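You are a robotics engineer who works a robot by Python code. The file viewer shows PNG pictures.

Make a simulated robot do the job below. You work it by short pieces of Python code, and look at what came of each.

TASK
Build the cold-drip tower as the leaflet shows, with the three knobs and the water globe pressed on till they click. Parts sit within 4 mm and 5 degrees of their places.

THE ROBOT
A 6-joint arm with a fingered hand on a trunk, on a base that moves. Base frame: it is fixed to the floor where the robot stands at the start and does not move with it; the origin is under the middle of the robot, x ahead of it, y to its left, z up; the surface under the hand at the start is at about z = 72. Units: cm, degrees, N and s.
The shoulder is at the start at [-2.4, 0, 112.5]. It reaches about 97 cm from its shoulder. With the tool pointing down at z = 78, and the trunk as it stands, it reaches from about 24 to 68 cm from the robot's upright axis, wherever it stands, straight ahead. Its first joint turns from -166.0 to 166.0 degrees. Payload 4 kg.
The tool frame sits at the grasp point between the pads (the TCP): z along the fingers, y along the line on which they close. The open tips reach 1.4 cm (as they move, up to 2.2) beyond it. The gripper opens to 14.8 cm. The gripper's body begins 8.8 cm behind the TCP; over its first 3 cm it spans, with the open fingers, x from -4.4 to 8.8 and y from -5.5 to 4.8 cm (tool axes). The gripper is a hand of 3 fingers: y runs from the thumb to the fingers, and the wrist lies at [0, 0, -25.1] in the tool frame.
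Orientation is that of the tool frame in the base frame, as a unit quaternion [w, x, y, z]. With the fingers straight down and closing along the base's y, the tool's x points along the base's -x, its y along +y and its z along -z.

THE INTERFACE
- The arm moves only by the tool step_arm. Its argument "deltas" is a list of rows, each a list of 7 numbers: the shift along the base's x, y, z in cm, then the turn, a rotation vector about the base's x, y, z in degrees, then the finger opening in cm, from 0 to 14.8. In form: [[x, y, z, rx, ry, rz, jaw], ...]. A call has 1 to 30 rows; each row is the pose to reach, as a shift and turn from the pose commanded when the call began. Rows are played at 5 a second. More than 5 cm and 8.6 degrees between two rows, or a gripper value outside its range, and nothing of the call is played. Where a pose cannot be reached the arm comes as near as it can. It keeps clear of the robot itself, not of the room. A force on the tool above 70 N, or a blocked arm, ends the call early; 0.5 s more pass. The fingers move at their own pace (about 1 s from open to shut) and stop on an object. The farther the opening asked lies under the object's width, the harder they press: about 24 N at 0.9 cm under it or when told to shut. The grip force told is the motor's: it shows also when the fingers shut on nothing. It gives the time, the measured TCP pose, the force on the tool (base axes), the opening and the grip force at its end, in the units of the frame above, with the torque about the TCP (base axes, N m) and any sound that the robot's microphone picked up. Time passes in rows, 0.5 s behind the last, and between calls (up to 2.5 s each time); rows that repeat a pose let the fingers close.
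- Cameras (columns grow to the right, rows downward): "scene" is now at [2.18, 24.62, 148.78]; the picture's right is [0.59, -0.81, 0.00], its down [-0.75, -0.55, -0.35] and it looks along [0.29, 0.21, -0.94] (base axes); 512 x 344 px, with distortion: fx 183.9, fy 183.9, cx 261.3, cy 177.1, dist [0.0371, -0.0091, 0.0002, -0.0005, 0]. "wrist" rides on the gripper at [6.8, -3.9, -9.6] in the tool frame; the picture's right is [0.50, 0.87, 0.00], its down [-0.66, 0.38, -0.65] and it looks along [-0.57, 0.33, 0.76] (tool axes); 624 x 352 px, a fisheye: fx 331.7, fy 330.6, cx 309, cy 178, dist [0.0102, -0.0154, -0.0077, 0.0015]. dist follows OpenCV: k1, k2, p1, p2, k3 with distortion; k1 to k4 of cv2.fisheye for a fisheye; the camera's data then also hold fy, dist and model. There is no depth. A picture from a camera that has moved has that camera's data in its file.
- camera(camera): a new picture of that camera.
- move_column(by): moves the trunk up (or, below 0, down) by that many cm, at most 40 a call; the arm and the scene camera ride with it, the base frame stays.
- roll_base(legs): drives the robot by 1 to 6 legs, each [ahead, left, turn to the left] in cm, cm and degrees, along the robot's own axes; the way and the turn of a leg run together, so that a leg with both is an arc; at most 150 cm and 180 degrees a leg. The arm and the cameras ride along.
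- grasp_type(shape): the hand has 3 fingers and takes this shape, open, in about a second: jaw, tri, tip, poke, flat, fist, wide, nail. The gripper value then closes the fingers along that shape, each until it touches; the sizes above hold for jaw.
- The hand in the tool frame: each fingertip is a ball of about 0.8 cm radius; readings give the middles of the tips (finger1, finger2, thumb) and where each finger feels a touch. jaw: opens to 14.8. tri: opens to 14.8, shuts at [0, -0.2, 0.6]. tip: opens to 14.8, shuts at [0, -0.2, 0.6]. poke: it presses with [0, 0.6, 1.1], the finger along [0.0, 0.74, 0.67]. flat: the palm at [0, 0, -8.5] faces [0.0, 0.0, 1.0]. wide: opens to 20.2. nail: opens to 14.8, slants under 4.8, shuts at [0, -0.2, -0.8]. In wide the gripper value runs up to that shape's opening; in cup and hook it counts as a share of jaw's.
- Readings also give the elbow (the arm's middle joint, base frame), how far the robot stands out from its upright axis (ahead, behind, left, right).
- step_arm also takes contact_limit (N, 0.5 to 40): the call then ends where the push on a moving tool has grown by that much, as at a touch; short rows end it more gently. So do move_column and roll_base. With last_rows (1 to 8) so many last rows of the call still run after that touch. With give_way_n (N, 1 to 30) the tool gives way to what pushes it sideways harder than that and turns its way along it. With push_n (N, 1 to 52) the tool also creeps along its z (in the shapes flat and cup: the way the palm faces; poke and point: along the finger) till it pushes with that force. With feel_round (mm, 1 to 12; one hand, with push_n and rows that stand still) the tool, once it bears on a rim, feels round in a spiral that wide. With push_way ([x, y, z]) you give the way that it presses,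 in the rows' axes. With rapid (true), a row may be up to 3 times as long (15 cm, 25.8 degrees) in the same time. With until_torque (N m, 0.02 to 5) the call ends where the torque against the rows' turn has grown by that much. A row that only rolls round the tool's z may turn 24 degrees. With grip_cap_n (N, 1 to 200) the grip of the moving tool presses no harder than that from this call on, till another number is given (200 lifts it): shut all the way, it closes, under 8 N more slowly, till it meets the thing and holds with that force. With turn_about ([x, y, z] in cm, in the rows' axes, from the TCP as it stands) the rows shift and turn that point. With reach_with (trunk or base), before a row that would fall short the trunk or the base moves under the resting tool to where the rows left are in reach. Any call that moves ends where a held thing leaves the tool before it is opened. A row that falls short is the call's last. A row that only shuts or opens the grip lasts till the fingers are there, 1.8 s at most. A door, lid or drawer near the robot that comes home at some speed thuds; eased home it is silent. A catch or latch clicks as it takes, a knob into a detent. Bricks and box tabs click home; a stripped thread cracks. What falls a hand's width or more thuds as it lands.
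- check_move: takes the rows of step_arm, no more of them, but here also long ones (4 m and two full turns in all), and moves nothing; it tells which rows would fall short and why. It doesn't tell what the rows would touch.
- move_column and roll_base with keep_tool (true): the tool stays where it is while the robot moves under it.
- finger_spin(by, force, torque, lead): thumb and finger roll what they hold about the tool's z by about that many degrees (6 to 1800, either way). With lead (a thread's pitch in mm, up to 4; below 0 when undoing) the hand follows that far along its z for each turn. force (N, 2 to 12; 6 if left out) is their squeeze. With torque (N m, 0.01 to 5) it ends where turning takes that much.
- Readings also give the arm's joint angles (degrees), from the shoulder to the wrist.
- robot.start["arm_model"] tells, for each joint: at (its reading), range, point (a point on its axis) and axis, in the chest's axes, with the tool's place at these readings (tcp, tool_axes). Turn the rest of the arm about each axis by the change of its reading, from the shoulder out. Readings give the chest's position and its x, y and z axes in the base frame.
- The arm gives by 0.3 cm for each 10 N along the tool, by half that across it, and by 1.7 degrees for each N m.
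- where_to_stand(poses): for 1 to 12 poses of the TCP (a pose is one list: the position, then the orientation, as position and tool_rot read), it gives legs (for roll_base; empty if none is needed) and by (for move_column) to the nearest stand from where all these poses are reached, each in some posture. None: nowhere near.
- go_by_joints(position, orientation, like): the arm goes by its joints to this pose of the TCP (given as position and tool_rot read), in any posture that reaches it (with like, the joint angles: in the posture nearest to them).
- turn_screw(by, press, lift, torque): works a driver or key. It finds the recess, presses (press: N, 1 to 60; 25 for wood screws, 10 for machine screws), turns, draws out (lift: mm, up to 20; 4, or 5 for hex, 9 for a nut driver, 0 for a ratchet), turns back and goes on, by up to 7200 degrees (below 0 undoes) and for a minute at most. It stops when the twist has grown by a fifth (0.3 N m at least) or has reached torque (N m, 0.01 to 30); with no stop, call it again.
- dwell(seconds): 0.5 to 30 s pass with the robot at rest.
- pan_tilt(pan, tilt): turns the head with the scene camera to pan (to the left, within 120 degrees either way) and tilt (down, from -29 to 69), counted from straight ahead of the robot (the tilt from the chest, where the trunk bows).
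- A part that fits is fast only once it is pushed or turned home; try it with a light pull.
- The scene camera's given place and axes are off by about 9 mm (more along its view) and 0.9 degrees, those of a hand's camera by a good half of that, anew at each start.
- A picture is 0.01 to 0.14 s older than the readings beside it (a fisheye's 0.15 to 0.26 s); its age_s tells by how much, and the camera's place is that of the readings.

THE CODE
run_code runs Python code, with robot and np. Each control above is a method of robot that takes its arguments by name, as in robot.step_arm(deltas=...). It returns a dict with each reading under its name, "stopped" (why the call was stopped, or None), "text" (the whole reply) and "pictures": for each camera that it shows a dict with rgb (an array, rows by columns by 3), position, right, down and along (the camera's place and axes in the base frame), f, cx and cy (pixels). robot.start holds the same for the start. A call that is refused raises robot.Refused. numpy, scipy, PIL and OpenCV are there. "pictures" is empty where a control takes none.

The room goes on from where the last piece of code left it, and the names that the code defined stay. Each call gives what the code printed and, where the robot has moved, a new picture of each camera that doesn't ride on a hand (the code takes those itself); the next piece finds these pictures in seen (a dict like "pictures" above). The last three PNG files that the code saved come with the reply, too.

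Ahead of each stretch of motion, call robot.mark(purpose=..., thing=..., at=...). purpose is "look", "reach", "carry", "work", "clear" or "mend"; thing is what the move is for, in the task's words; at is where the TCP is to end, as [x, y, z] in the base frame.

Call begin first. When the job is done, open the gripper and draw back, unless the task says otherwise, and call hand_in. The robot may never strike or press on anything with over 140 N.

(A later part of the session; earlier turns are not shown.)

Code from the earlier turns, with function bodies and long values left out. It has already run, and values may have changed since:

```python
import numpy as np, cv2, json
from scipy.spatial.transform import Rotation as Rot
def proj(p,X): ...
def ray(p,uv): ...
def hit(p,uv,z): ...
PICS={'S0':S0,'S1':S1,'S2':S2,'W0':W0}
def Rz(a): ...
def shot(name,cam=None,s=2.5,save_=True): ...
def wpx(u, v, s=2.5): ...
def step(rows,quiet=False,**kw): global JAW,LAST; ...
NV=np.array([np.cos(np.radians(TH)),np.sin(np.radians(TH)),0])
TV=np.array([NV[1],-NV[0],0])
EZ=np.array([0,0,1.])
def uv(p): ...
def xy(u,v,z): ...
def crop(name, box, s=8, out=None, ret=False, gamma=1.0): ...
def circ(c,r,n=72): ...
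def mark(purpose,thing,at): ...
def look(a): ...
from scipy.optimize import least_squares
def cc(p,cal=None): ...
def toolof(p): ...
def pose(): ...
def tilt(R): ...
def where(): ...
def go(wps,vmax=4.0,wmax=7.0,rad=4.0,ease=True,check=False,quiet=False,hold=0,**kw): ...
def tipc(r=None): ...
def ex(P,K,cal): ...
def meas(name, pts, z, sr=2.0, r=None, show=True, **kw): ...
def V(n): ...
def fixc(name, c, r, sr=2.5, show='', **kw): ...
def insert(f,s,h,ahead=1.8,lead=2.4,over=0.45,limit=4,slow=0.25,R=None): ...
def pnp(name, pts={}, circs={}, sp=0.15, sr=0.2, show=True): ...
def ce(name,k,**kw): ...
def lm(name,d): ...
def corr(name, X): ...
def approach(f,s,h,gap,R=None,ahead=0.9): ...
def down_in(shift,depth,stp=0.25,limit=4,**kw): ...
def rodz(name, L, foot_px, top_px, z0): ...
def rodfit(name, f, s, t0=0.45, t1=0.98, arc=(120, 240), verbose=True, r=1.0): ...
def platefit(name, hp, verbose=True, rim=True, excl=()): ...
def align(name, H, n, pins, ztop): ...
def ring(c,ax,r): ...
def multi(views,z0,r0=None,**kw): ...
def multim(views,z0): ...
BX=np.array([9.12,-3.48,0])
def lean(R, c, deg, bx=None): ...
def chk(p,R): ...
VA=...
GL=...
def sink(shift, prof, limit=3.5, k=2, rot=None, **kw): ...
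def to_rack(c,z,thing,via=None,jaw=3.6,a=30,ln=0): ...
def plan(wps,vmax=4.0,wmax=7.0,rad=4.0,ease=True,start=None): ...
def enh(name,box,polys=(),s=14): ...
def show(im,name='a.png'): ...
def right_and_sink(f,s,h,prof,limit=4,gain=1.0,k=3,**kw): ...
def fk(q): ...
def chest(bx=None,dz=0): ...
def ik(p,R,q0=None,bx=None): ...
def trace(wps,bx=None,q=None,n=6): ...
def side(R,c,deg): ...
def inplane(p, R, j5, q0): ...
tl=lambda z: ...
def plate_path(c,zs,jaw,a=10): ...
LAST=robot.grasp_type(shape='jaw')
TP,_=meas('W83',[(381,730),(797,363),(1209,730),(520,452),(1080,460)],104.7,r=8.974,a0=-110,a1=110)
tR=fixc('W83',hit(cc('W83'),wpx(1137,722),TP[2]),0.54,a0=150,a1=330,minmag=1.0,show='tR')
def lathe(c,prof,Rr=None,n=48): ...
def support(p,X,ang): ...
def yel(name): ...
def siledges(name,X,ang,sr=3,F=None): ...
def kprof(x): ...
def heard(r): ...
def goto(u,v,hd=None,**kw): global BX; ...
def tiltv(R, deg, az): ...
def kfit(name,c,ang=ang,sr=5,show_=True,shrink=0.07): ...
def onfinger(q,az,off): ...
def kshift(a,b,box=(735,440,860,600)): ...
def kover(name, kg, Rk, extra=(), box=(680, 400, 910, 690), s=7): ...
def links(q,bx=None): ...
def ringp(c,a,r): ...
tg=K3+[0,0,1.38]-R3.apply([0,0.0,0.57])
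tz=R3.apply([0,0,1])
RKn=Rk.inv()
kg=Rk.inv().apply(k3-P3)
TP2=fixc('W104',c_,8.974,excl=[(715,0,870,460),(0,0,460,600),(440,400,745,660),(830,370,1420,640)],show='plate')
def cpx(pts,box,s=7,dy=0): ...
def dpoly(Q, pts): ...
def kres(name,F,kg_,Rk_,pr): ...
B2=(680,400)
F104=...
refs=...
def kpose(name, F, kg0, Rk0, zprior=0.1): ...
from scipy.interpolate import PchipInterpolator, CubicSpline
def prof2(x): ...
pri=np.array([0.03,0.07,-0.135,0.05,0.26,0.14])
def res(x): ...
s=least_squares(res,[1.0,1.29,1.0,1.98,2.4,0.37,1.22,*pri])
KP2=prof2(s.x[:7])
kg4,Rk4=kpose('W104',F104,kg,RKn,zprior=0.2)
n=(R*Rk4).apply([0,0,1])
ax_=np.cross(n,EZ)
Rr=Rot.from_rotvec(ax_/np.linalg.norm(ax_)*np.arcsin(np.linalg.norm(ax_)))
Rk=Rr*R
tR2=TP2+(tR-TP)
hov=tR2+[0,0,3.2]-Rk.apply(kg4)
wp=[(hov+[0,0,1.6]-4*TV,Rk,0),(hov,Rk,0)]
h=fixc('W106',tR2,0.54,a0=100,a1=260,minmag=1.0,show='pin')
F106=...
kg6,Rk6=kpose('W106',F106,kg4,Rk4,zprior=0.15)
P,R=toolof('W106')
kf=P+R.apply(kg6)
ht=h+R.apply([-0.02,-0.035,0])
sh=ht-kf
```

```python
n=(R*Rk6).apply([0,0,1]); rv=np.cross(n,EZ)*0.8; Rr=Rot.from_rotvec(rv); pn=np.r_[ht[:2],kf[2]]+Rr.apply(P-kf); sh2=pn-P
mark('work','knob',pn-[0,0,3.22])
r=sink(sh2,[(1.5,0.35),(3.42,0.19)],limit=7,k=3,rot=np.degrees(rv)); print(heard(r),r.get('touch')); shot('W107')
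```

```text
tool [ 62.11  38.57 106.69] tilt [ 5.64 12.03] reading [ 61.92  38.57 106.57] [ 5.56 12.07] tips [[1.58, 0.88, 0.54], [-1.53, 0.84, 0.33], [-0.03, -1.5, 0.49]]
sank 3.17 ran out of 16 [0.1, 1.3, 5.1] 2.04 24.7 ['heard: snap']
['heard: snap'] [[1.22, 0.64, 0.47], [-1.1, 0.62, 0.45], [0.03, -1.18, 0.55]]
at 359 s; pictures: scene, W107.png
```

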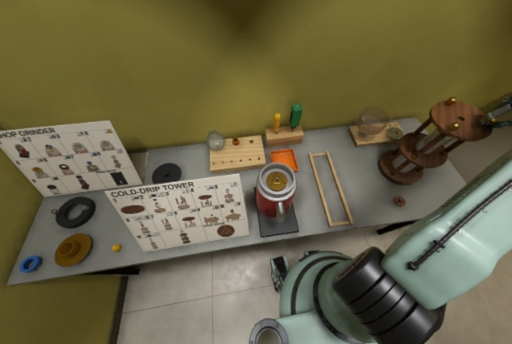

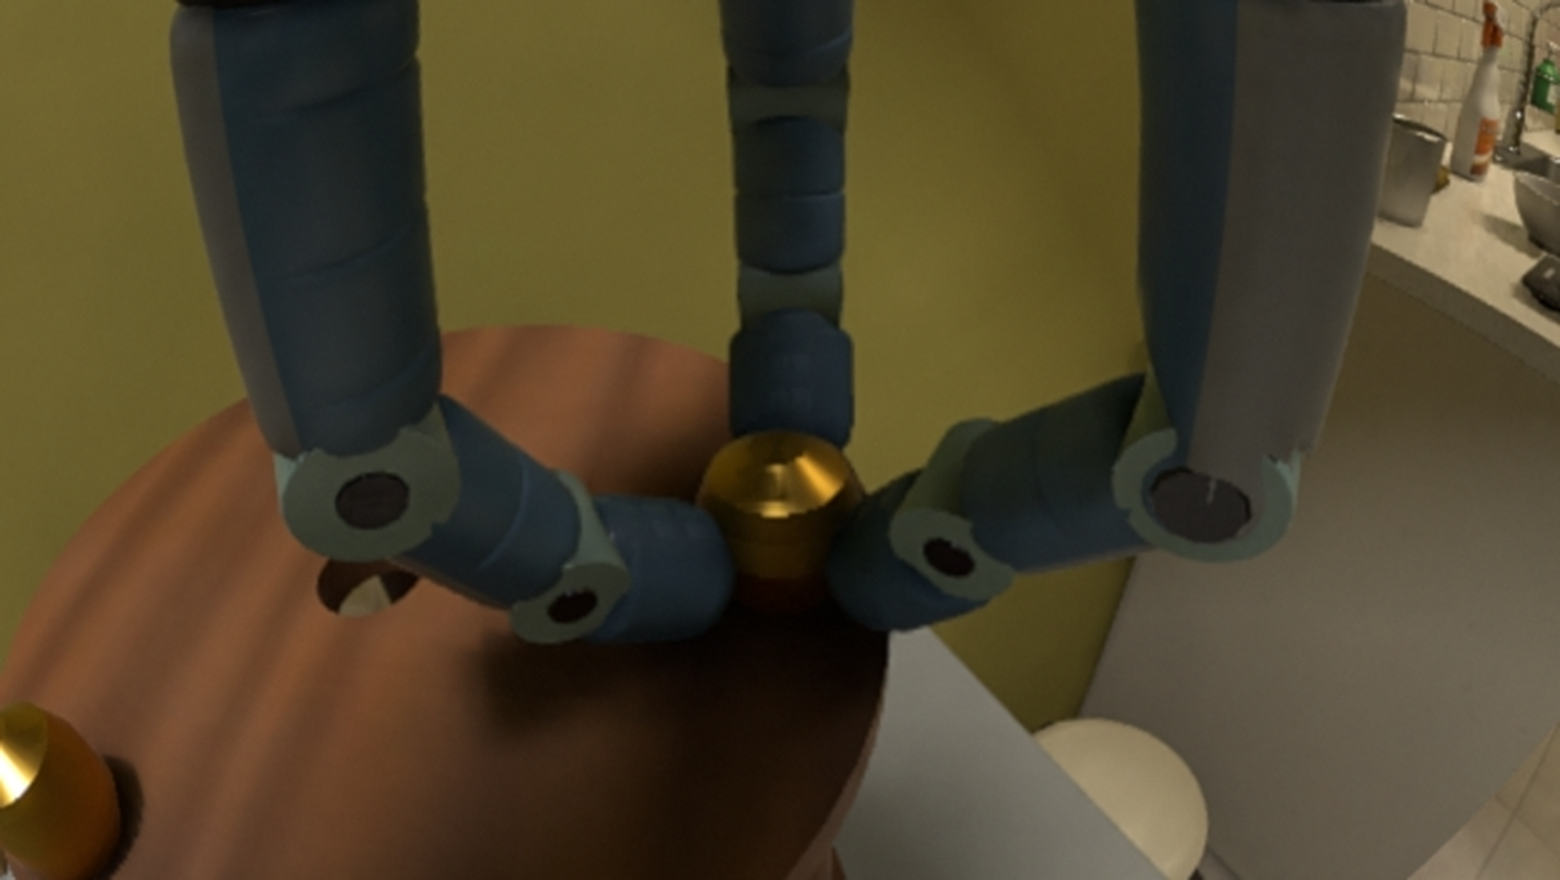

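```python
r=step([[0,0,z,0,0,0,0] for z in (0.12,0.24,0.34,0.42,0.42,0.42,0.42)],contact_limit=8.5,quiet=True); print(r['stopped'],r['contact_force'],heard(r)); where(); shot('W108',save_=False); print(kshift('W107','W108',(700,425,865,600)))
# valve and globe in earlier pictures
cands=[]
for n,p_ in PICS.items():
    if n[0]!='W': continue
    c_=cc(n)
    for nm,K in [('valve',xy(-21.9,68.3,77.5)),('globe',xy(-31.5,67.5,81))]:
        d=K-c_['position']
        if d@c_['along']<=0: continue
        q=np.array([623,351])-proj(c_,K[None])[0]
        if 15<q[0]<609 and 15<q[1]<337 and np.linalg.norm(d)<42: cands.append((n,nm,round(np.linalg.norm(d)),round(np.degrees(np.arcsin(-d[2]/np.linalg.norm(d)))),np.round(q*2.5).astype(int).tolist()))
print(cands)
```

```text
None [0.4, -0.6, -1.8] ['mean force: [0.05, 0.13, -1.82]']
tool [ 61.94  38.6  106.83] tilt [ 5.6  11.94] reading [ 62.06  38.55 106.64] [ 5.42 11.86] tips [[1.56, 0.8, 0.48], [-1.48, 0.79, 0.54], [0.0, -1.6, 0.37]]
(0.5, 1.5, np.float32(0.99))
[('W20', 'valve', 36, 51, [716, 456]), ('W20', 'globe', 38, 40, [522, 336]), ('W21', 'valve', 29, 40, [702, 311]), ('W21', 'globe', 33, 28, [477, 177]), ('W22', 'valve', 29, 40, [701, 310]), ('W22', 'globe', 33, 28, [476, 175]), ('W23', 'valve', 32, 47, [711, 404]), ('W23', 'globe', 35, 35, [501, 272]), ('W29', 'valve', 28, 43, [808, 355]), ('W29', 'globe', 30, 31, [557, 207]), ('W30', 'valve', 28, 43, [808, 354]), ('W30', 'globe', 30, 31, [557, 206]), ('W35', 'valve', 26, 46, [932, 410]), ('W35', 'globe', 27, 35, [659, 246]), ('W36', 'valve', 26, 46, [932, 410]), ('W36', 'globe', 27, 35, [659, 246]), ('W47', 'valve', 27, 55, [670, 550]), ('W47', 'globe', 31, 37, [536, 308]), ('W48', 'valve', 21, 45, [637, 414]), ('W48', 'globe', 27, 25, [492, 151]), ('W49', 'valve', 21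, 45, [637, 413]), ('W49', 'globe', 27, 25, [492, 151]), ('W65', 'valve', 28, 52, [1040, 519]), ('W65', 'globe', 27, 44, [775, 357]), ('W66', 'valve', 32, 57, [1011, 588]), ('W66', 'globe', 30, 50, [777, 447]), ('W70', 'valve', 28, 51, [1159, 568]), ('W70', 'globe', 25, 46, [897, 404]), ('W74', 'valve', 29, 49, [1267, 625]), ('W74', 'globe', 25, 48, [1022, 464])]
at 360 s; pictures: scene
```

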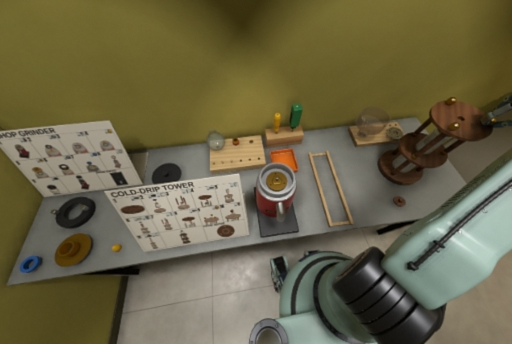

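```python
p,R=pose(); mark('clear','knob',p+[0,0,5.5])
step([[0,0,-0.15,0,0,0,2.0],[0,0,-0.15,0,0,0,3.7],[0,0,-0.08,0,0,0,3.7],[0,0,0.9,0,0,0,3.7],[0,0,2.8,0,0,0,3.7],[0,0,4.6,0,0,0,3.7],[0,0,5.5,0,0,0,3.7],[0,0,5.5,0,0,0,3.7]],quiet=True); print(heard(LAST)); where(); shot('W109')
ims=[]
for n,q in [('W20',(716,456)),('W21',(702,311)),('W48',(637,414)),('W47',(670,550)),('W35',(932,410)),('W74',(1267,625)),('W101',(1130,45)),('W70',(1159,568))]:
    b=(q[0]-90,max(0,q[1]-90),q[0]+90,max(0,q[1]-90)+180)
    a=crop(n,b,6); a=cv2.resize(a,(380,380)); a=np.clip((a/255.)**0.75*290,0,255).astype(np.uint8); ims.append(a)
show(np.vstack([np.hstack(ims[:4]),np.hstack(ims[4:])]),'a.png')
ims=[]
for n,q in [('W20',(522,336)),('W21',(477,177)),('W29',(557,207)),('W48',(492,180)),('W35',(659,246)),('W47',(536,308)),('W74',(1022,440)),('W91',(1110,100))]:
    b=(q[0]-190,max(0,q[1]-190),q[0]+190,max(0,q[1]-190)+380)
    a=crop(n,b,3); a=cv2.resize(a,(380,380)); a=np.clip((a/255.)**0.75*290,0,255).astype(np.uint8); ims.append(a)
show(np.vstack([np.hstack(ims[:4]),np.hstack(ims[4:])]),'b.png')
```

```text
[]
tool [ 62.08  38.59 112.22] tilt [ 5.6  11.84] reading [ 62.21  38.45 112.25] [ 5.42 11.86] tips [[2.3, 1.31, 0.56], [-2.26, 1.35, 0.65], [0.02, -2.7, 0.62]]
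at 363 s; pictures: scene, W109.png, a.png, b.png
```

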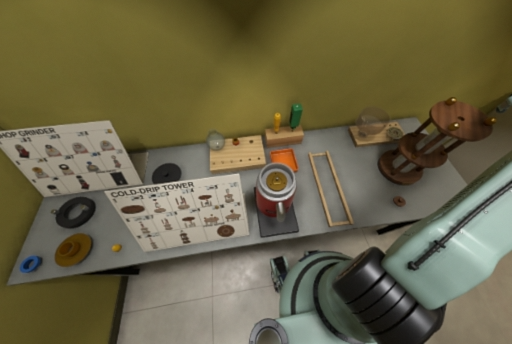

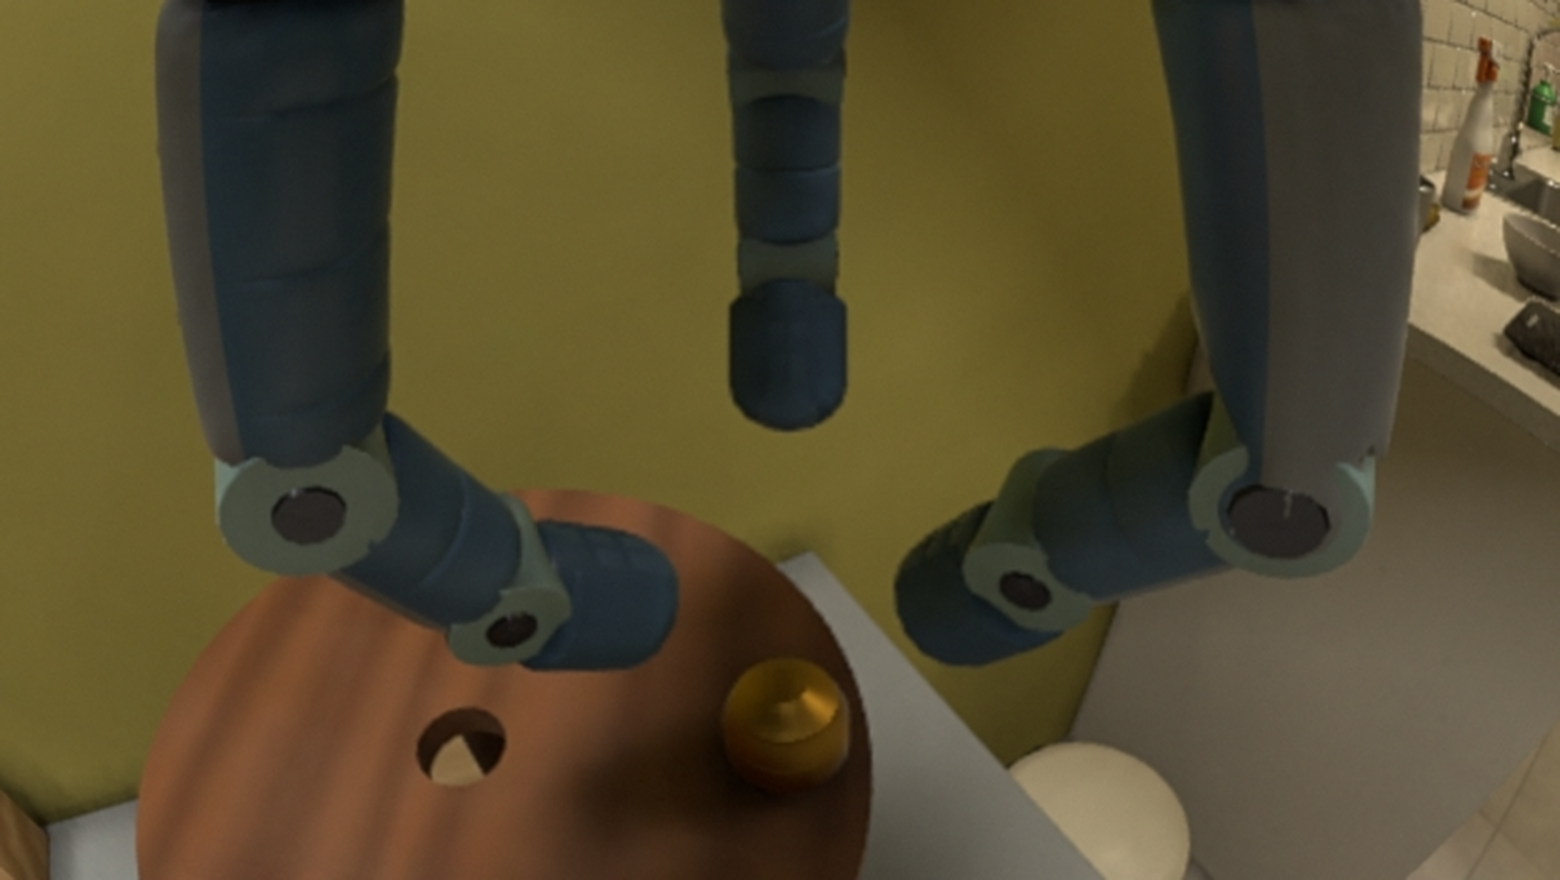

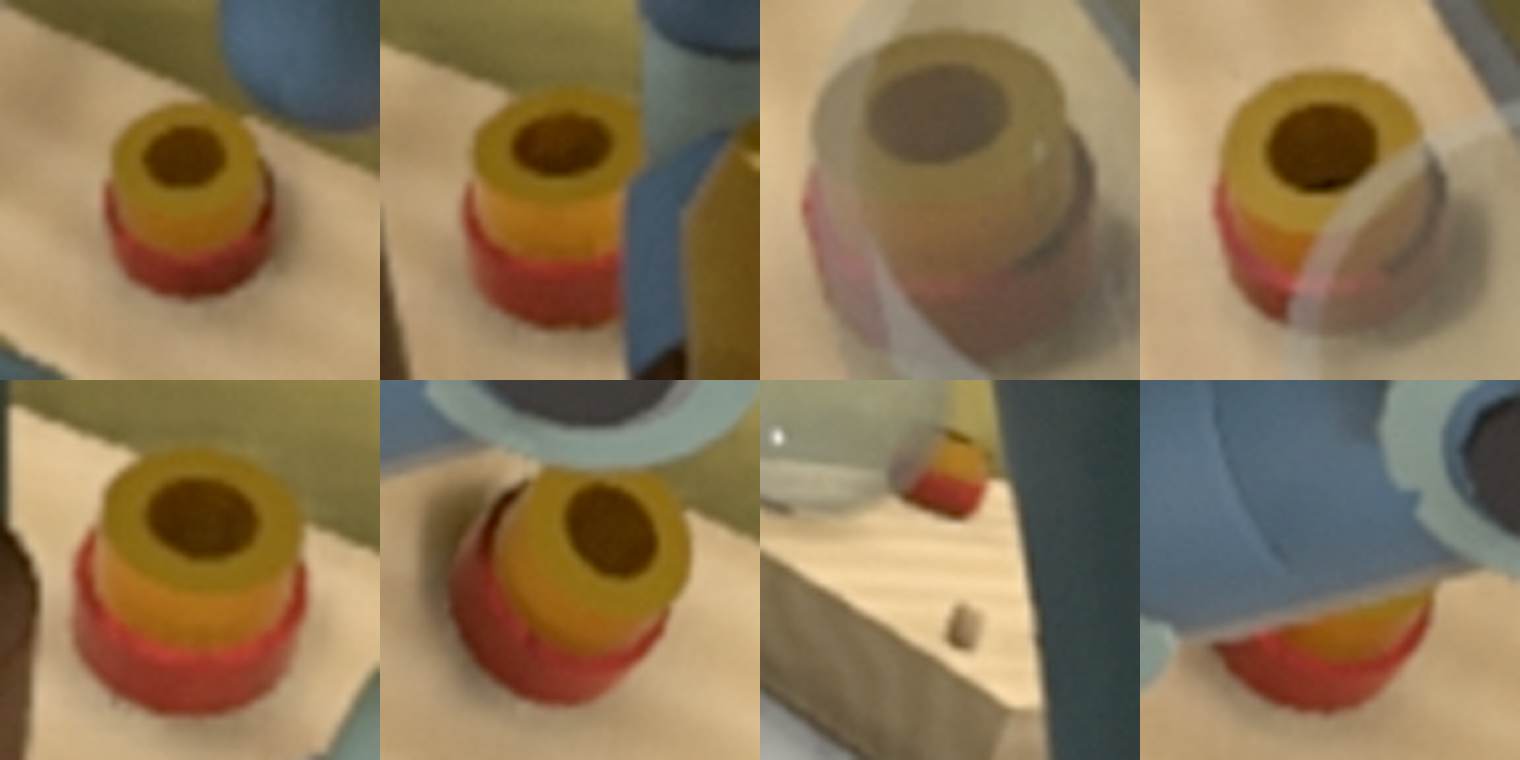

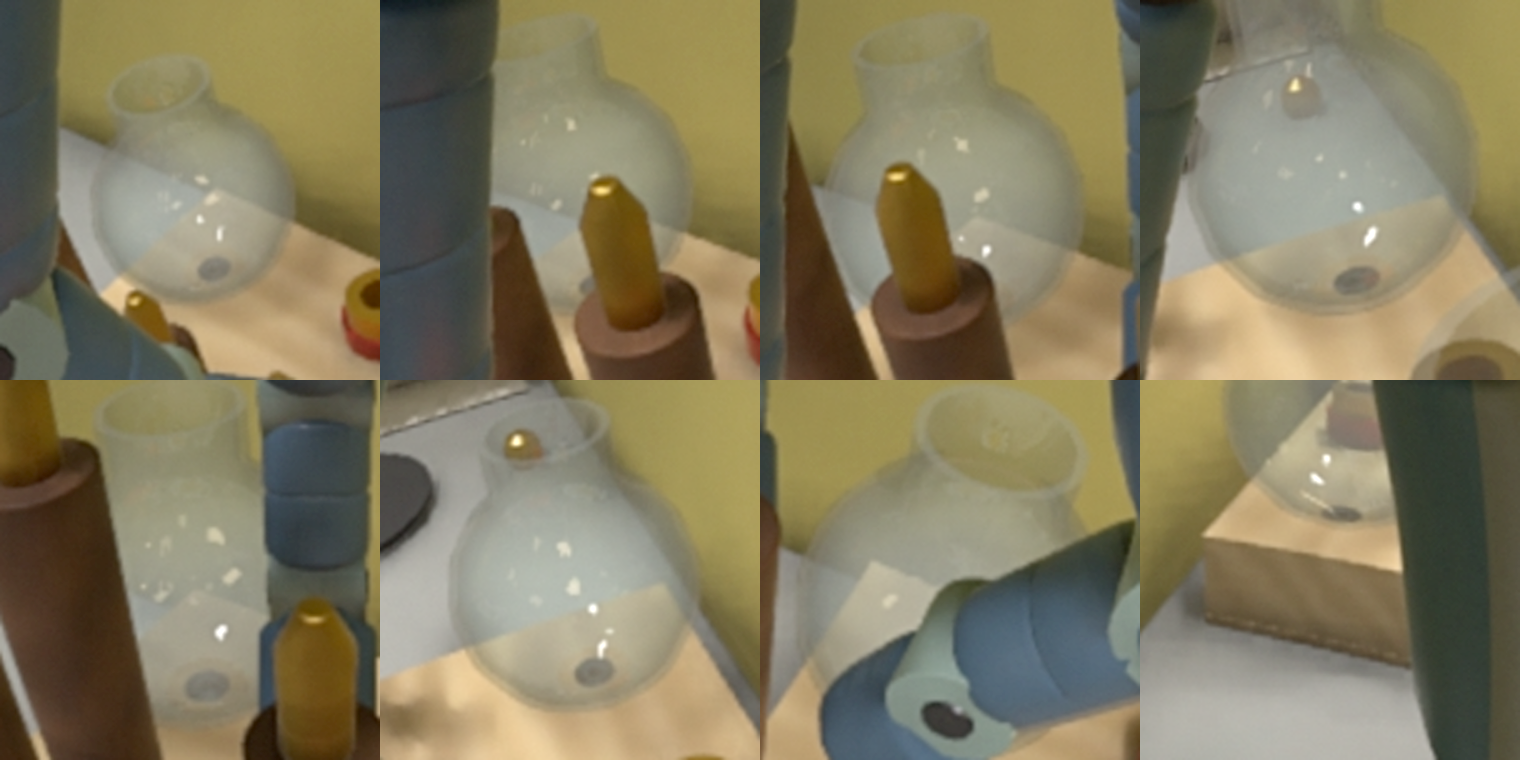

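```python
print(uv(VA),uv(GL),uv(BX))
obs=[('W20',[(676,446),(716,418),(749,446),(712,473)]),]
RV=lean(look(50),VA,4); print(tilt(RV)); tz=RV.apply([0,0,1])
tg=np.r_[VA[:2],78.1]-RV.apply([0,0.03,0.57])
wp=[(xy(42,45,112),tiltv(look(-12),8,60),4.0),(xy(2,56,104),lean(look(30),xy(2,56,0),4),4.4),(xy(-19.5,64.5,93),RV,4.4),(tg-6*tz,RV,4.4)]
go(wp+[(tg,RV,4.4)],vmax=4.4,rad=4,check=True)
RT=Rz(-73)*RV; chk(xy(55.7,42.4,114),RT); chk(xy(55.7,42.4,107.4),RT)
cT,_=meas('W109',[(417,750),(465,707),(506,742),(460,786)],104.7)
```

```text
Traceback (most recent call last):
  File "code162", line 1, in <module>
    print(uv(VA),uv(GL),uv(BX))
          ~~^^^^
  File "code6", line 74, in uv
    def uv(p): p=np.array(p); return np.round([p@TV,p@NV,p[2]],2)
                                               ~^~~
ValueError: matmul: Input operand 1 has a mismatch in its core dimension 0, with gufunc signature (n?,k),(k,m?)->(n?,m?) (size 3 is different from 4)
at 363 s; pictures: none, as the robot has not moved
```

```python
print(VA,GL); VA=np.array(VA)[:3]; GL=np.array(GL)[:3]
print(uv(VA),uv(GL),uv(BX))
RV=lean(look(50),VA,4); print(tilt(RV)); tz=RV.apply([0,0,1])
tg=np.r_[VA[:2],78.1]-RV.apply([0,0.03,0.57])
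wp=[(xy(42,45,112),tiltv(look(-12),8,60),4.0),(xy(2,56,104),lean(look(30),xy(2,56,0),4),4.4),(xy(-19.5,64.5,93),RV,4.4),(tg-6*tz,RV,4.4)]
go(wp+[(tg,RV,4.4)],vmax=4.4,rad=4,check=True)
RT=Rz(-73)*RV; chk(xy(55.7,42.4,114),RT); chk(xy(55.7,42.4,107.4),RT)
cT,_=meas('W109',[(417,750),(465,707),(506,742),(460,786)],104.7)
```

```text
[23.87697033 67.65358652 78.63047385  1.48924567] [15.74628667 72.8263999  86.83991882  2.22682639]
[-21.88  68.32  78.63] [-31.49  67.53  86.84] [2.11 2.56 0.  ]
[-1.37  3.75]
every row is in reach
fingertips at the last pose, as now bent (base frame): [[22.0, 65.8, 77.9], [23.3, 70.2, 78.2], [26.5, 66.8, 78.0]]
[ 55.7  42.4 114. ] [3.19 2.41] every row is in reach
[ 55.7  42.4 107.4] [3.19 2.41] every row is in reach
circle W109 [ 55.73  42.5  104.7 ] r 1.065 n 48 err 0.11 in tool [5.05 5.51 7.5 ]
at 363 s; pictures: scene
```

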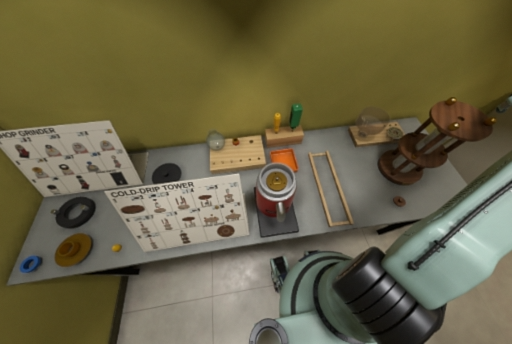

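```python
mark('reach','valve',tg)
wp[-1]=(tg-6.3*tz-0.7*NV,RV,4.4)
go(wp,vmax=4.4,rad=4,hold=1,quiet=True); where(); shot('W110')
```

```text
tool [-21.54  67.27  85.02] tilt [-1.77  3.62] reading [-21.73  67.1   84.9 ] [-1.79  3.64] tips [[2.6, 1.53, 0.67], [-2.56, 1.52, 0.56], [0.0, -2.86, 0.6]]
at 368 s; pictures: scene, W110.png
```

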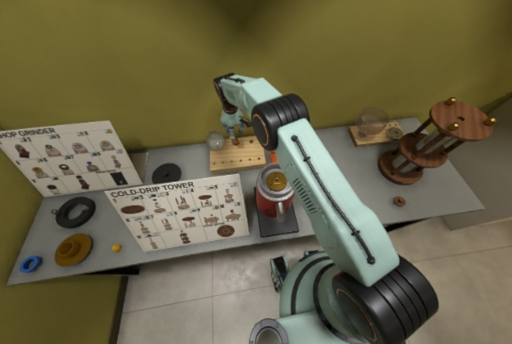

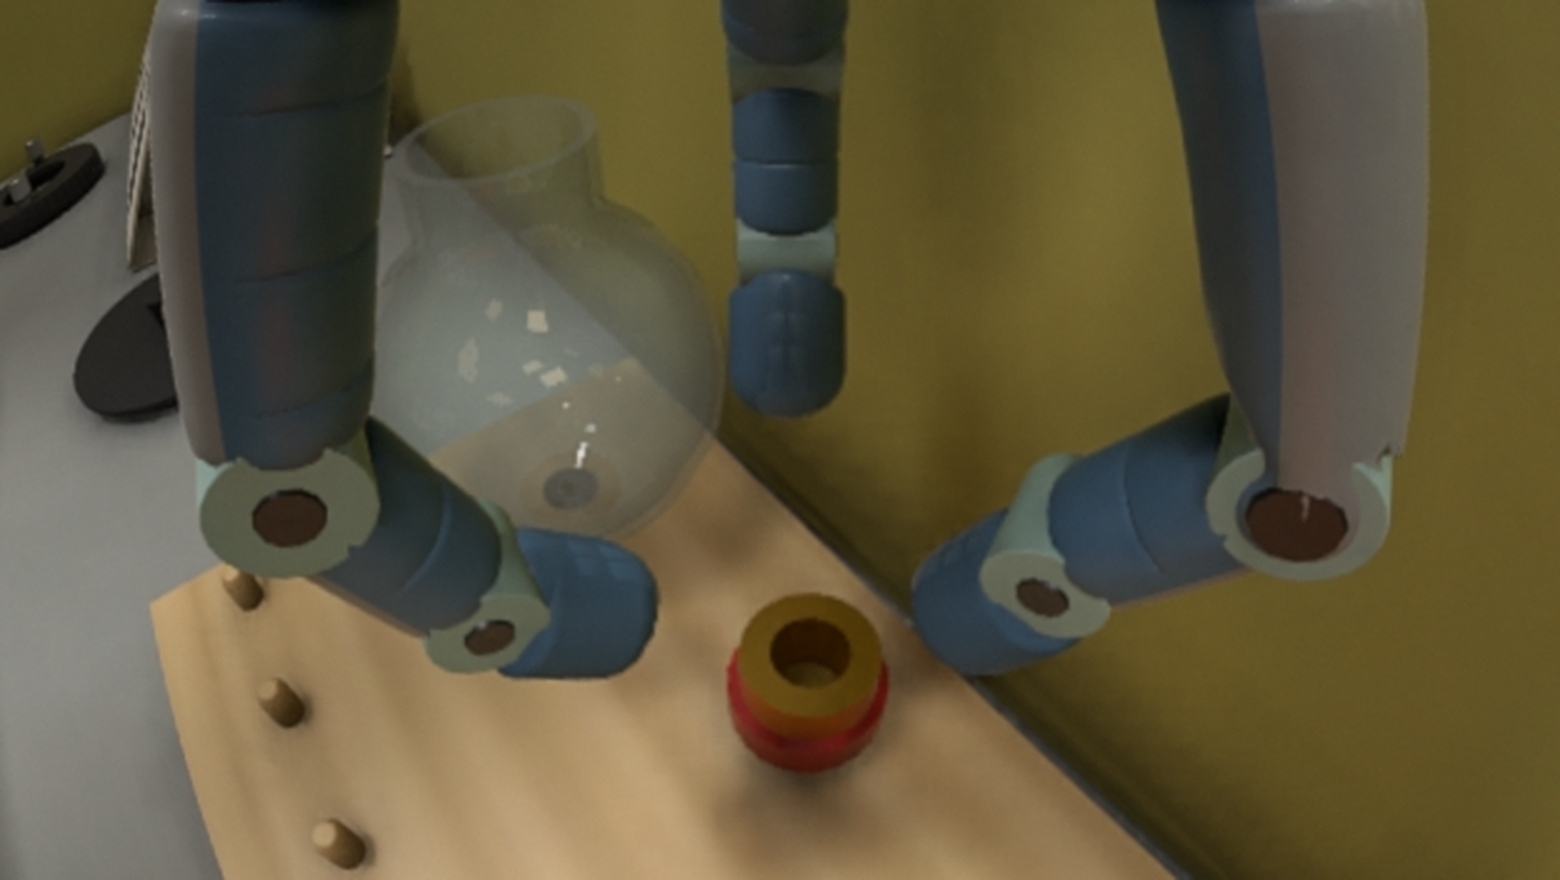

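```python
c110=cc('W110')
cs,rs=meas('W110',[(770,653),(810,618),(851,653),(810,688)],78.63)
cv,rv_=meas('W110',[(739,655),(810,594),(882,655),(810,718)],78.63,a0=-100,a1=100)
cv2_,_=meas('W110',[(739,655),(810,594),(882,655),(810,718)],78.63,r=1.489,a0=-100,a1=100)
for q in [(1192,878),(1060,760),(870,578),(770,485)]: print('wall',uv(hit(c110,wpx(*q),72.1)))
cg,rg=meas('W110',[(396,160),(440,115),(530,96),(594,122),(545,165),(460,185)],86.84)
def sphere(obs,c0,r0):
    def res(x):
        o=[]
        for n,pts in obs:
            p=cc(n); d=ray(p,np.array([wpx(*q) for q in pts])); w=x[:3]-p['position']; o.append(np.linalg.norm(np.cross(d,w),axis=1)-x[3])
        return np.concatenate(o)
    s=least_squares(res,[*c0,r0]); print('sphere',uv(s.x[:3]),round(s.x[3],2),np.round(np.abs(s.fun).mean(),3)); return s.x
o110=('W110',[(640,213),(690,262),(718,330),(722,400),(700,465),(660,515),(625,537),(385,270),(405,250)])
o74=('W74',[(872,470),(876,425),(905,375),(950,338),(885,535),(1150,385)])
GS=sphere([o110,o74],xy(-31.5,67.5,80.8),4.8)
ch,rh=meas('W110',[(543,490),(572,468),(598,487),(570,508)],75.95)
show(enh('W110',(710,575,910,790),[(circ(cs,rs),(255,0,0)),(circ(cs,1.49),(255,0,0)),(circ(cs-[0,0,1.5],rs),(0,255,0)),(circ(cs-[0,0,2.68],1.75),(0,255,0)),(circ(cs-[0,0,1.4],1.75),(0,255,0))],s=9))
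```

```text
circle W110 [-21.83  68.32  78.63] r 0.85 n 48 err 0.09 in tool [-0.64 -0.13  6.45]
circle W110 [-21.82  68.32  78.63] r 1.52 n 48 err 0.19 in tool [-0.63 -0.14  6.45]
circle W110 [-21.69  68.19  78.94] r 1.489 n 48 err 0.19 in tool [-0.5  -0.21  6.12]
wall [-11.52  73.97  72.1 ]
wall [-16.9  74.   72.1]
wall [-25.28  74.24  72.1 ]
wall [-30.39  74.27  72.1 ]
circle W110 [-31.84  67.61  86.84] r 2.291 n 40 err 0.14 in tool [-3.95  9.59 -1.48]
sphere [-31.3   67.47  80.54] 4.67 0.055
circle W110 [-31.36  67.48  75.95] r 0.822 n 48 err 0.08 in tool [-2.9   9.09  9.36]
at 368 s; pictures: a.png
```

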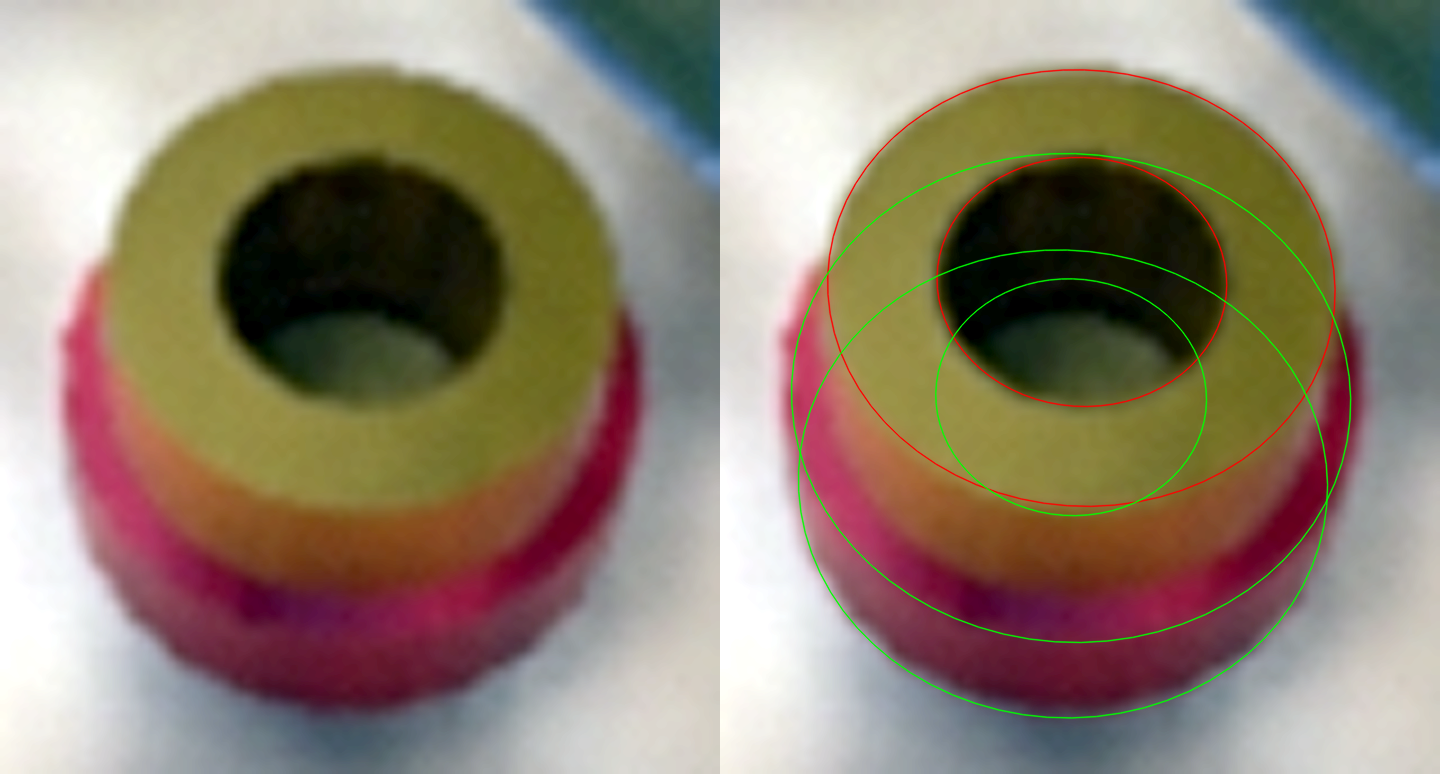

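```python
VA=cs.copy(); tg=np.r_[VA[:2],78.18]-RV.apply([0,0.03,0.55]); print(uv(tg))
r=go([(tg-3.0*tz,RV,4.4),(tg,RV,4.3)],vmax=1.0,rad=2,hold=1,quiet=True,ease=False,contact_limit=5); where(); shot('W111'); print(r['stopped'],r['contact_force'],r.get('touch'))
cs1=fixc('W111',VA,0.85,show='socket'); cs1b,_=meas('W111',[(735,490),(787,445),(838,490),(787,535)],78.63,r=0.85) if False else (0,0)
c_=fixc('W111',VA,1.52,show='top')
```

```text
[-21.79  68.3   78.73]
tool [-21.96  68.28  78.7 ] tilt [-1.32  3.51] reading [-21.9   68.23  78.79] [-1.24  3.47] tips [[2.6, 1.53, 0.67], [-2.56, 1.52, 0.56], [0.0, -2.86, 0.6]]
None [0.5, -0.5, 0.2] None
socket W111 [-21.83  68.21  78.63] n 48 err 0.68 in tool [ 0.12 -0.09  0.06]
top W111 [-21.82  68.27  78.63] n 43 err 0.82 in tool [ 0.07 -0.13  0.06]
at 371 s; pictures: scene, W111.png
```

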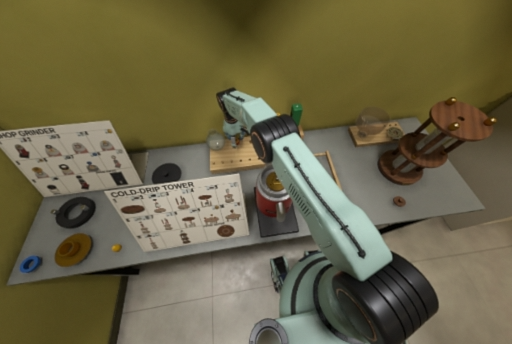

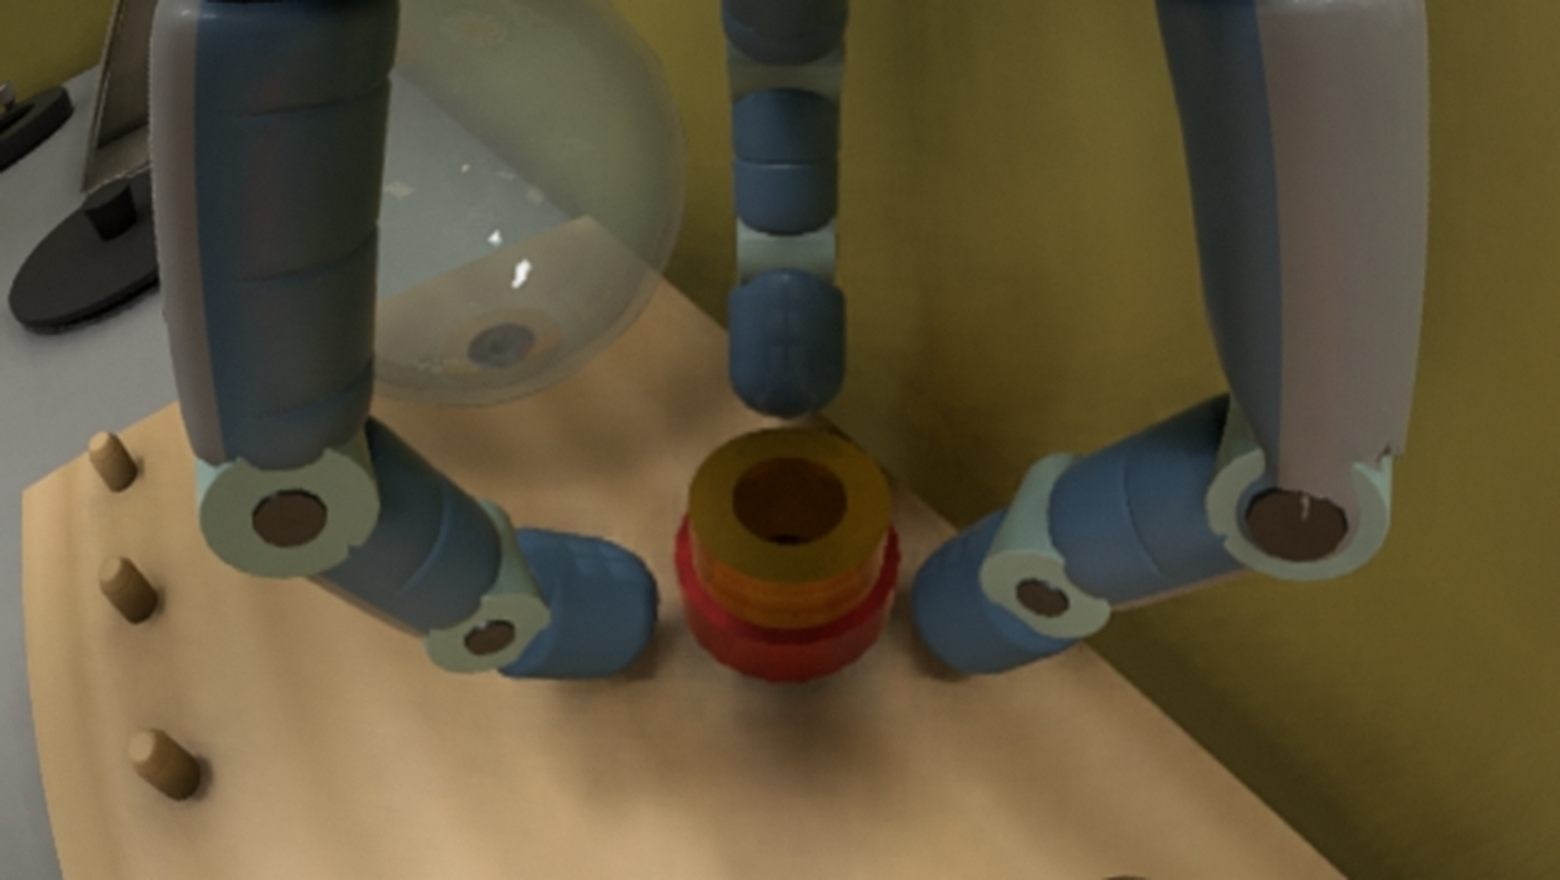

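```python
for z in (78.5,78.63,78.75):
    a_=meas('W111',[(733,500),(790,457),(847,500),(790,544)],z); b_=meas('W111',[(689,505),(790,429),(891,505),(790,582)],z,a0=-100,a1=100); c_=meas('W110',[(770,653),(810,618),(851,653),(810,688)],z)
```

```text
circle W111 [-21.9   68.27  78.5 ] r 0.833 n 48 err 0.1 in tool [ 0.04 -0.05  0.2 ]
circle W111 [-21.89  68.28  78.5 ] r 1.479 n 46 err 0.19 in tool [ 0.04 -0.06  0.2 ]
circle W110 [-21.88  68.38  78.5 ] r 0.857 n 48 err 0.09 in tool [-0.7  -0.1   6.58]
circle W111 [-21.82  68.2   78.63] r 0.822 n 48 err 0.1 in tool [ 0.13 -0.1   0.06]
circle W111 [-21.81  68.2   78.63] r 1.458 n 46 err 0.19 in tool [ 0.13 -0.11  0.06]
circle W110 [-21.83  68.32  78.63] r 0.85 n 48 err 0.09 in tool [-0.64 -0.13  6.45]
circle W111 [-21.74  68.13  78.75] r 0.811 n 48 err 0.1 in tool [ 0.21 -0.15 -0.07]
circle W111 [-21.74  68.14  78.75] r 1.439 n 46 err 0.19 in tool [ 0.21 -0.15 -0.07]
circle W110 [-21.78  68.27  78.75] r 0.843 n 48 err 0.09 in tool [-0.59 -0.16  6.32]
at 371 s; pictures: none, as the robot has not moved
```

```python
r=step([[0,0,-0.12,0,0,0,4.3],[0,0,-0.12,0,0,0,0]],grip_cap_n=16); print(tipc()); where(); shot('W112')
a_=meas('W112',[(733,500),(790,457),(847,500),(790,544)],78.55,sr=4)
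```

```text
{'t': 372.4, 'stopped': None, 'position': [23.85, 67.63, 78.75], 'tool_rot': [0.027, -0.593, 0.805, 0.019], 'contact_force': [-0.2, -0.1, 2.0], 'moment': [-0.01, 0.05, -0.02], 'grip_width': 2.91, 'grasp_force': 5.1}
  | touch: [[1.61, 0.89, 0.87], [-1.26, 0.76, 0.74], [0.05, -1.74, 0.77]]
  | joint angles: [-18.4, 73.1, 0.0, 35.3, -2.6, 60.6, -89.8]
  | joints allow a turn about the tool's z of: [260.0, -80.0]
  | robot x, y, heading: [3.23, 0.76, 53.3]
(array([0.19659279, 0.05225346, 0.52      ]), np.float64(1.3472632158245237))
tool [-21.95  68.35  78.65] tilt [-1.33  3.56] reading [-21.89  68.29  78.75] [-1.21  3.58] tips [[2.03, 1.17, 0.58], [-1.71, 1.04, 0.48], [0.05, -2.09, 0.5]]
circle W112 [-22.12  68.42  78.55] r 0.863 n 48 err 0.12 in tool [-0.11  0.14  0.11]
at 372 s; pictures: scene, W112.png
```

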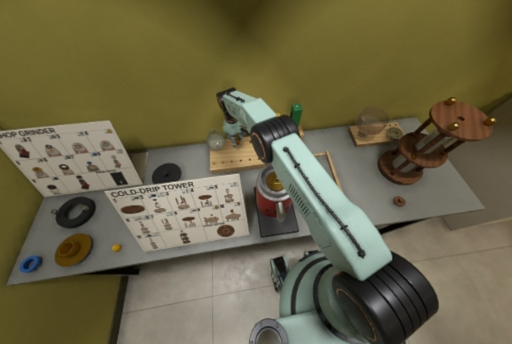

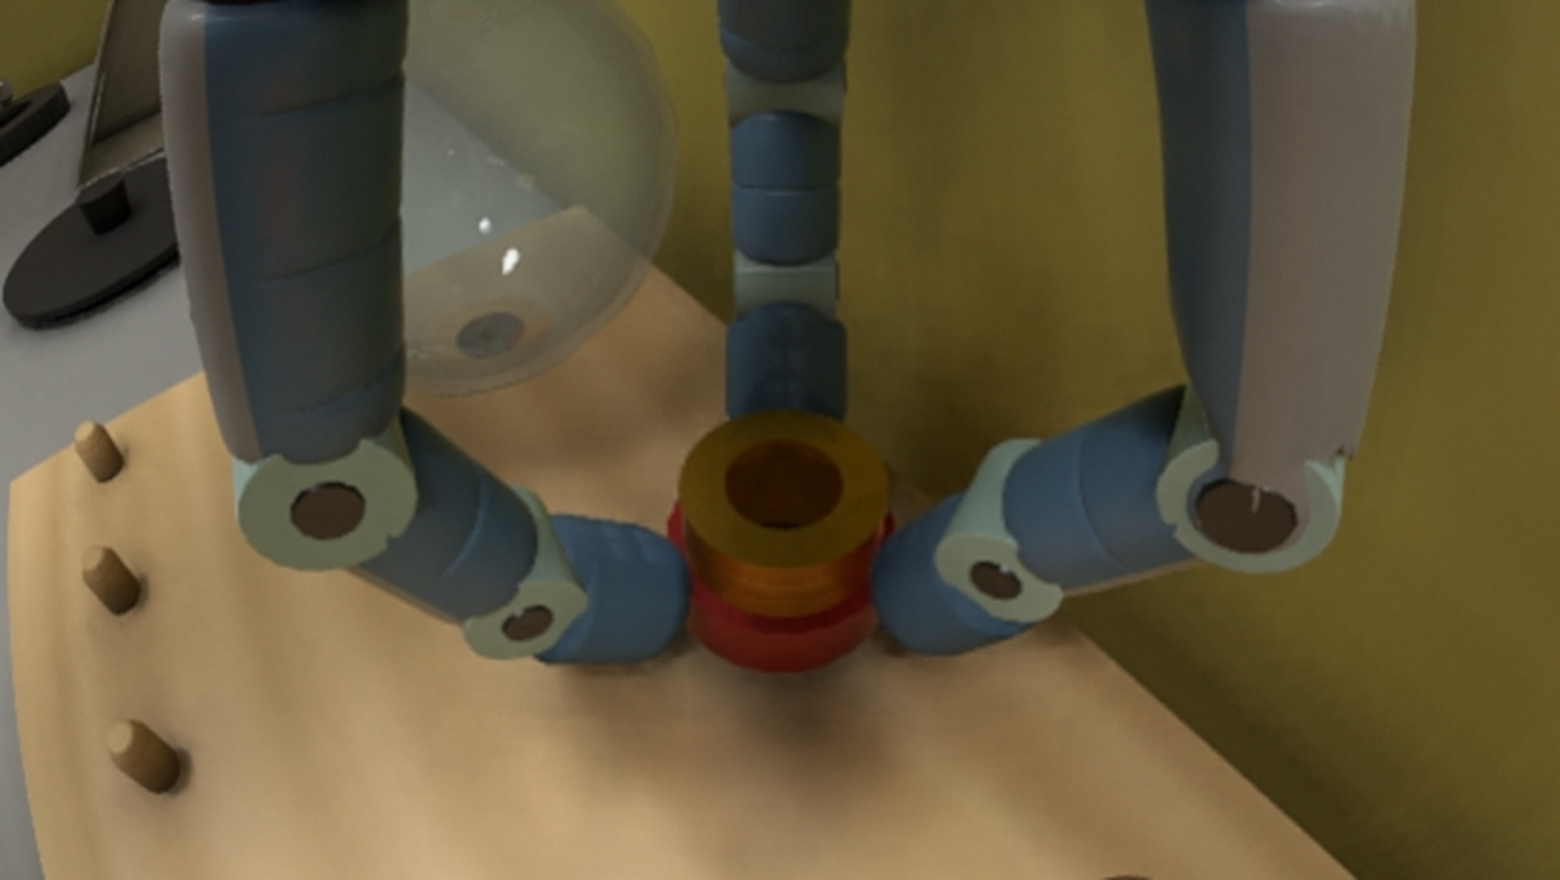

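```python
r=robot.camera(camera='wrist'); print(r['text'][:600]); shot('W113',save_=False)
for z in (78.6,78.9):
    meas('W113',[(725,484),(783,440),(842,484),(783,529)],z,sr=3); meas('W113',[(680,488),(783,411),(888,488),(783,567)],z,a0=-100,a1=100)
a=enh('W113',(620,380,960,720),[],s=5); show(a[:,:a.shape[1]//2])
```

```text
taken
circle W113 [-22.09  68.39  78.6 ] r 0.859 n 48 err 0.13 in tool [-0.08  0.12  0.06]
circle W113 [-22.09  68.4   78.6 ] r 1.522 n 48 err 0.13 in tool [-0.09  0.12  0.06]
circle W113 [-21.89  68.22  78.9 ] r 0.831 n 48 err 0.13 in tool [ 0.13 -0.01 -0.26]
circle W113 [-21.9   68.22  78.9 ] r 1.472 n 48 err 0.13 in tool [ 0.12 -0.01 -0.25]
at 372 s; pictures: a.png
```

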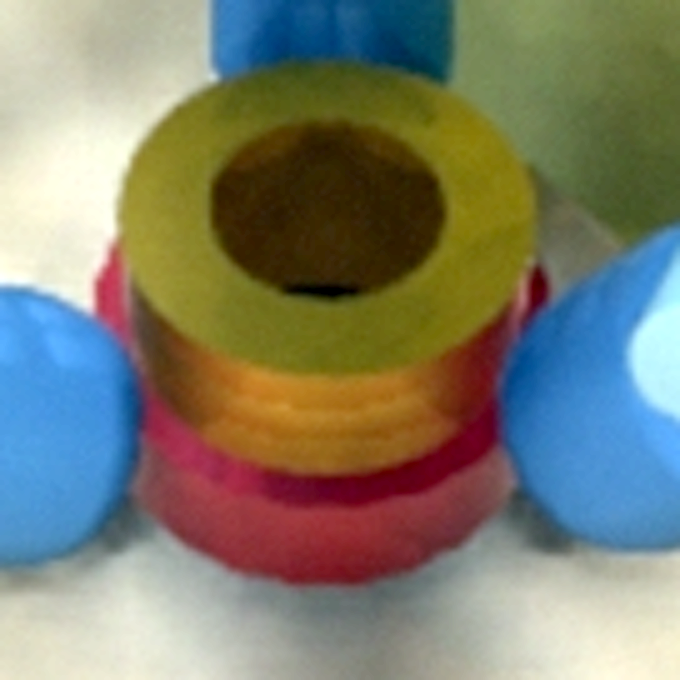

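```python
mark('carry','valve',xy(55.7,42.45,107.4))
r=step([[0,0,0.15,0,0,0,0],[0,0,0.5,0,0,0,0],[0,0,1.0,0,0,0,0],[0,0,1.3,0,0,0,0],[0,0,1.3,0,0,0,0]],contact_limit=8); print(tipc()); where(); shot('W114')
meas('W114',[(725,484),(783,440),(842,484),(783,529)],pose()[0][2]-0.06,sr=3)
```

```text
{'t': 373.9, 'stopped': None, 'position': [23.6, 67.47, 79.89], 'tool_rot': [0.025, -0.593, 0.805, 0.02], 'contact_force': [-2.3, -1.6, -1.6], 'moment': [-0.08, 0.06, -0.02], 'grip_width': 2.6, 'grasp_force': 12.5}
  | touch: [[1.75, 0.58, 1.38], [-1.04, 0.73, 0.52], [0.0, -1.38, 0.5]]
  | joint angles: [-18.5, 71.6, 0.0, 36.5, -2.6, 61.1, -89.7]
  | joints allow a turn about the tool's z of: [260.0, -80.0]
  | robot x, y, heading: [3.23, 0.76, 53.3]
(array([ 0.16659091, -0.08170455,  0.54666667]), np.float64(1.1538024651511163))
tool [-21.99  68.23  79.87] tilt [-1.35  3.39] reading [-21.99  68.01  79.89] [-1.39  3.39] tips [[1.85, 0.91, 0.6], [-1.48, 0.97, 0.54], [0.02, -2.03, 0.5]]
circle W114 [-21.97  68.08  79.81] r 0.805 n 38 err 0.62 in tool [0.15 0.03 0.05]
at 374 s; pictures: scene, W114.png
```

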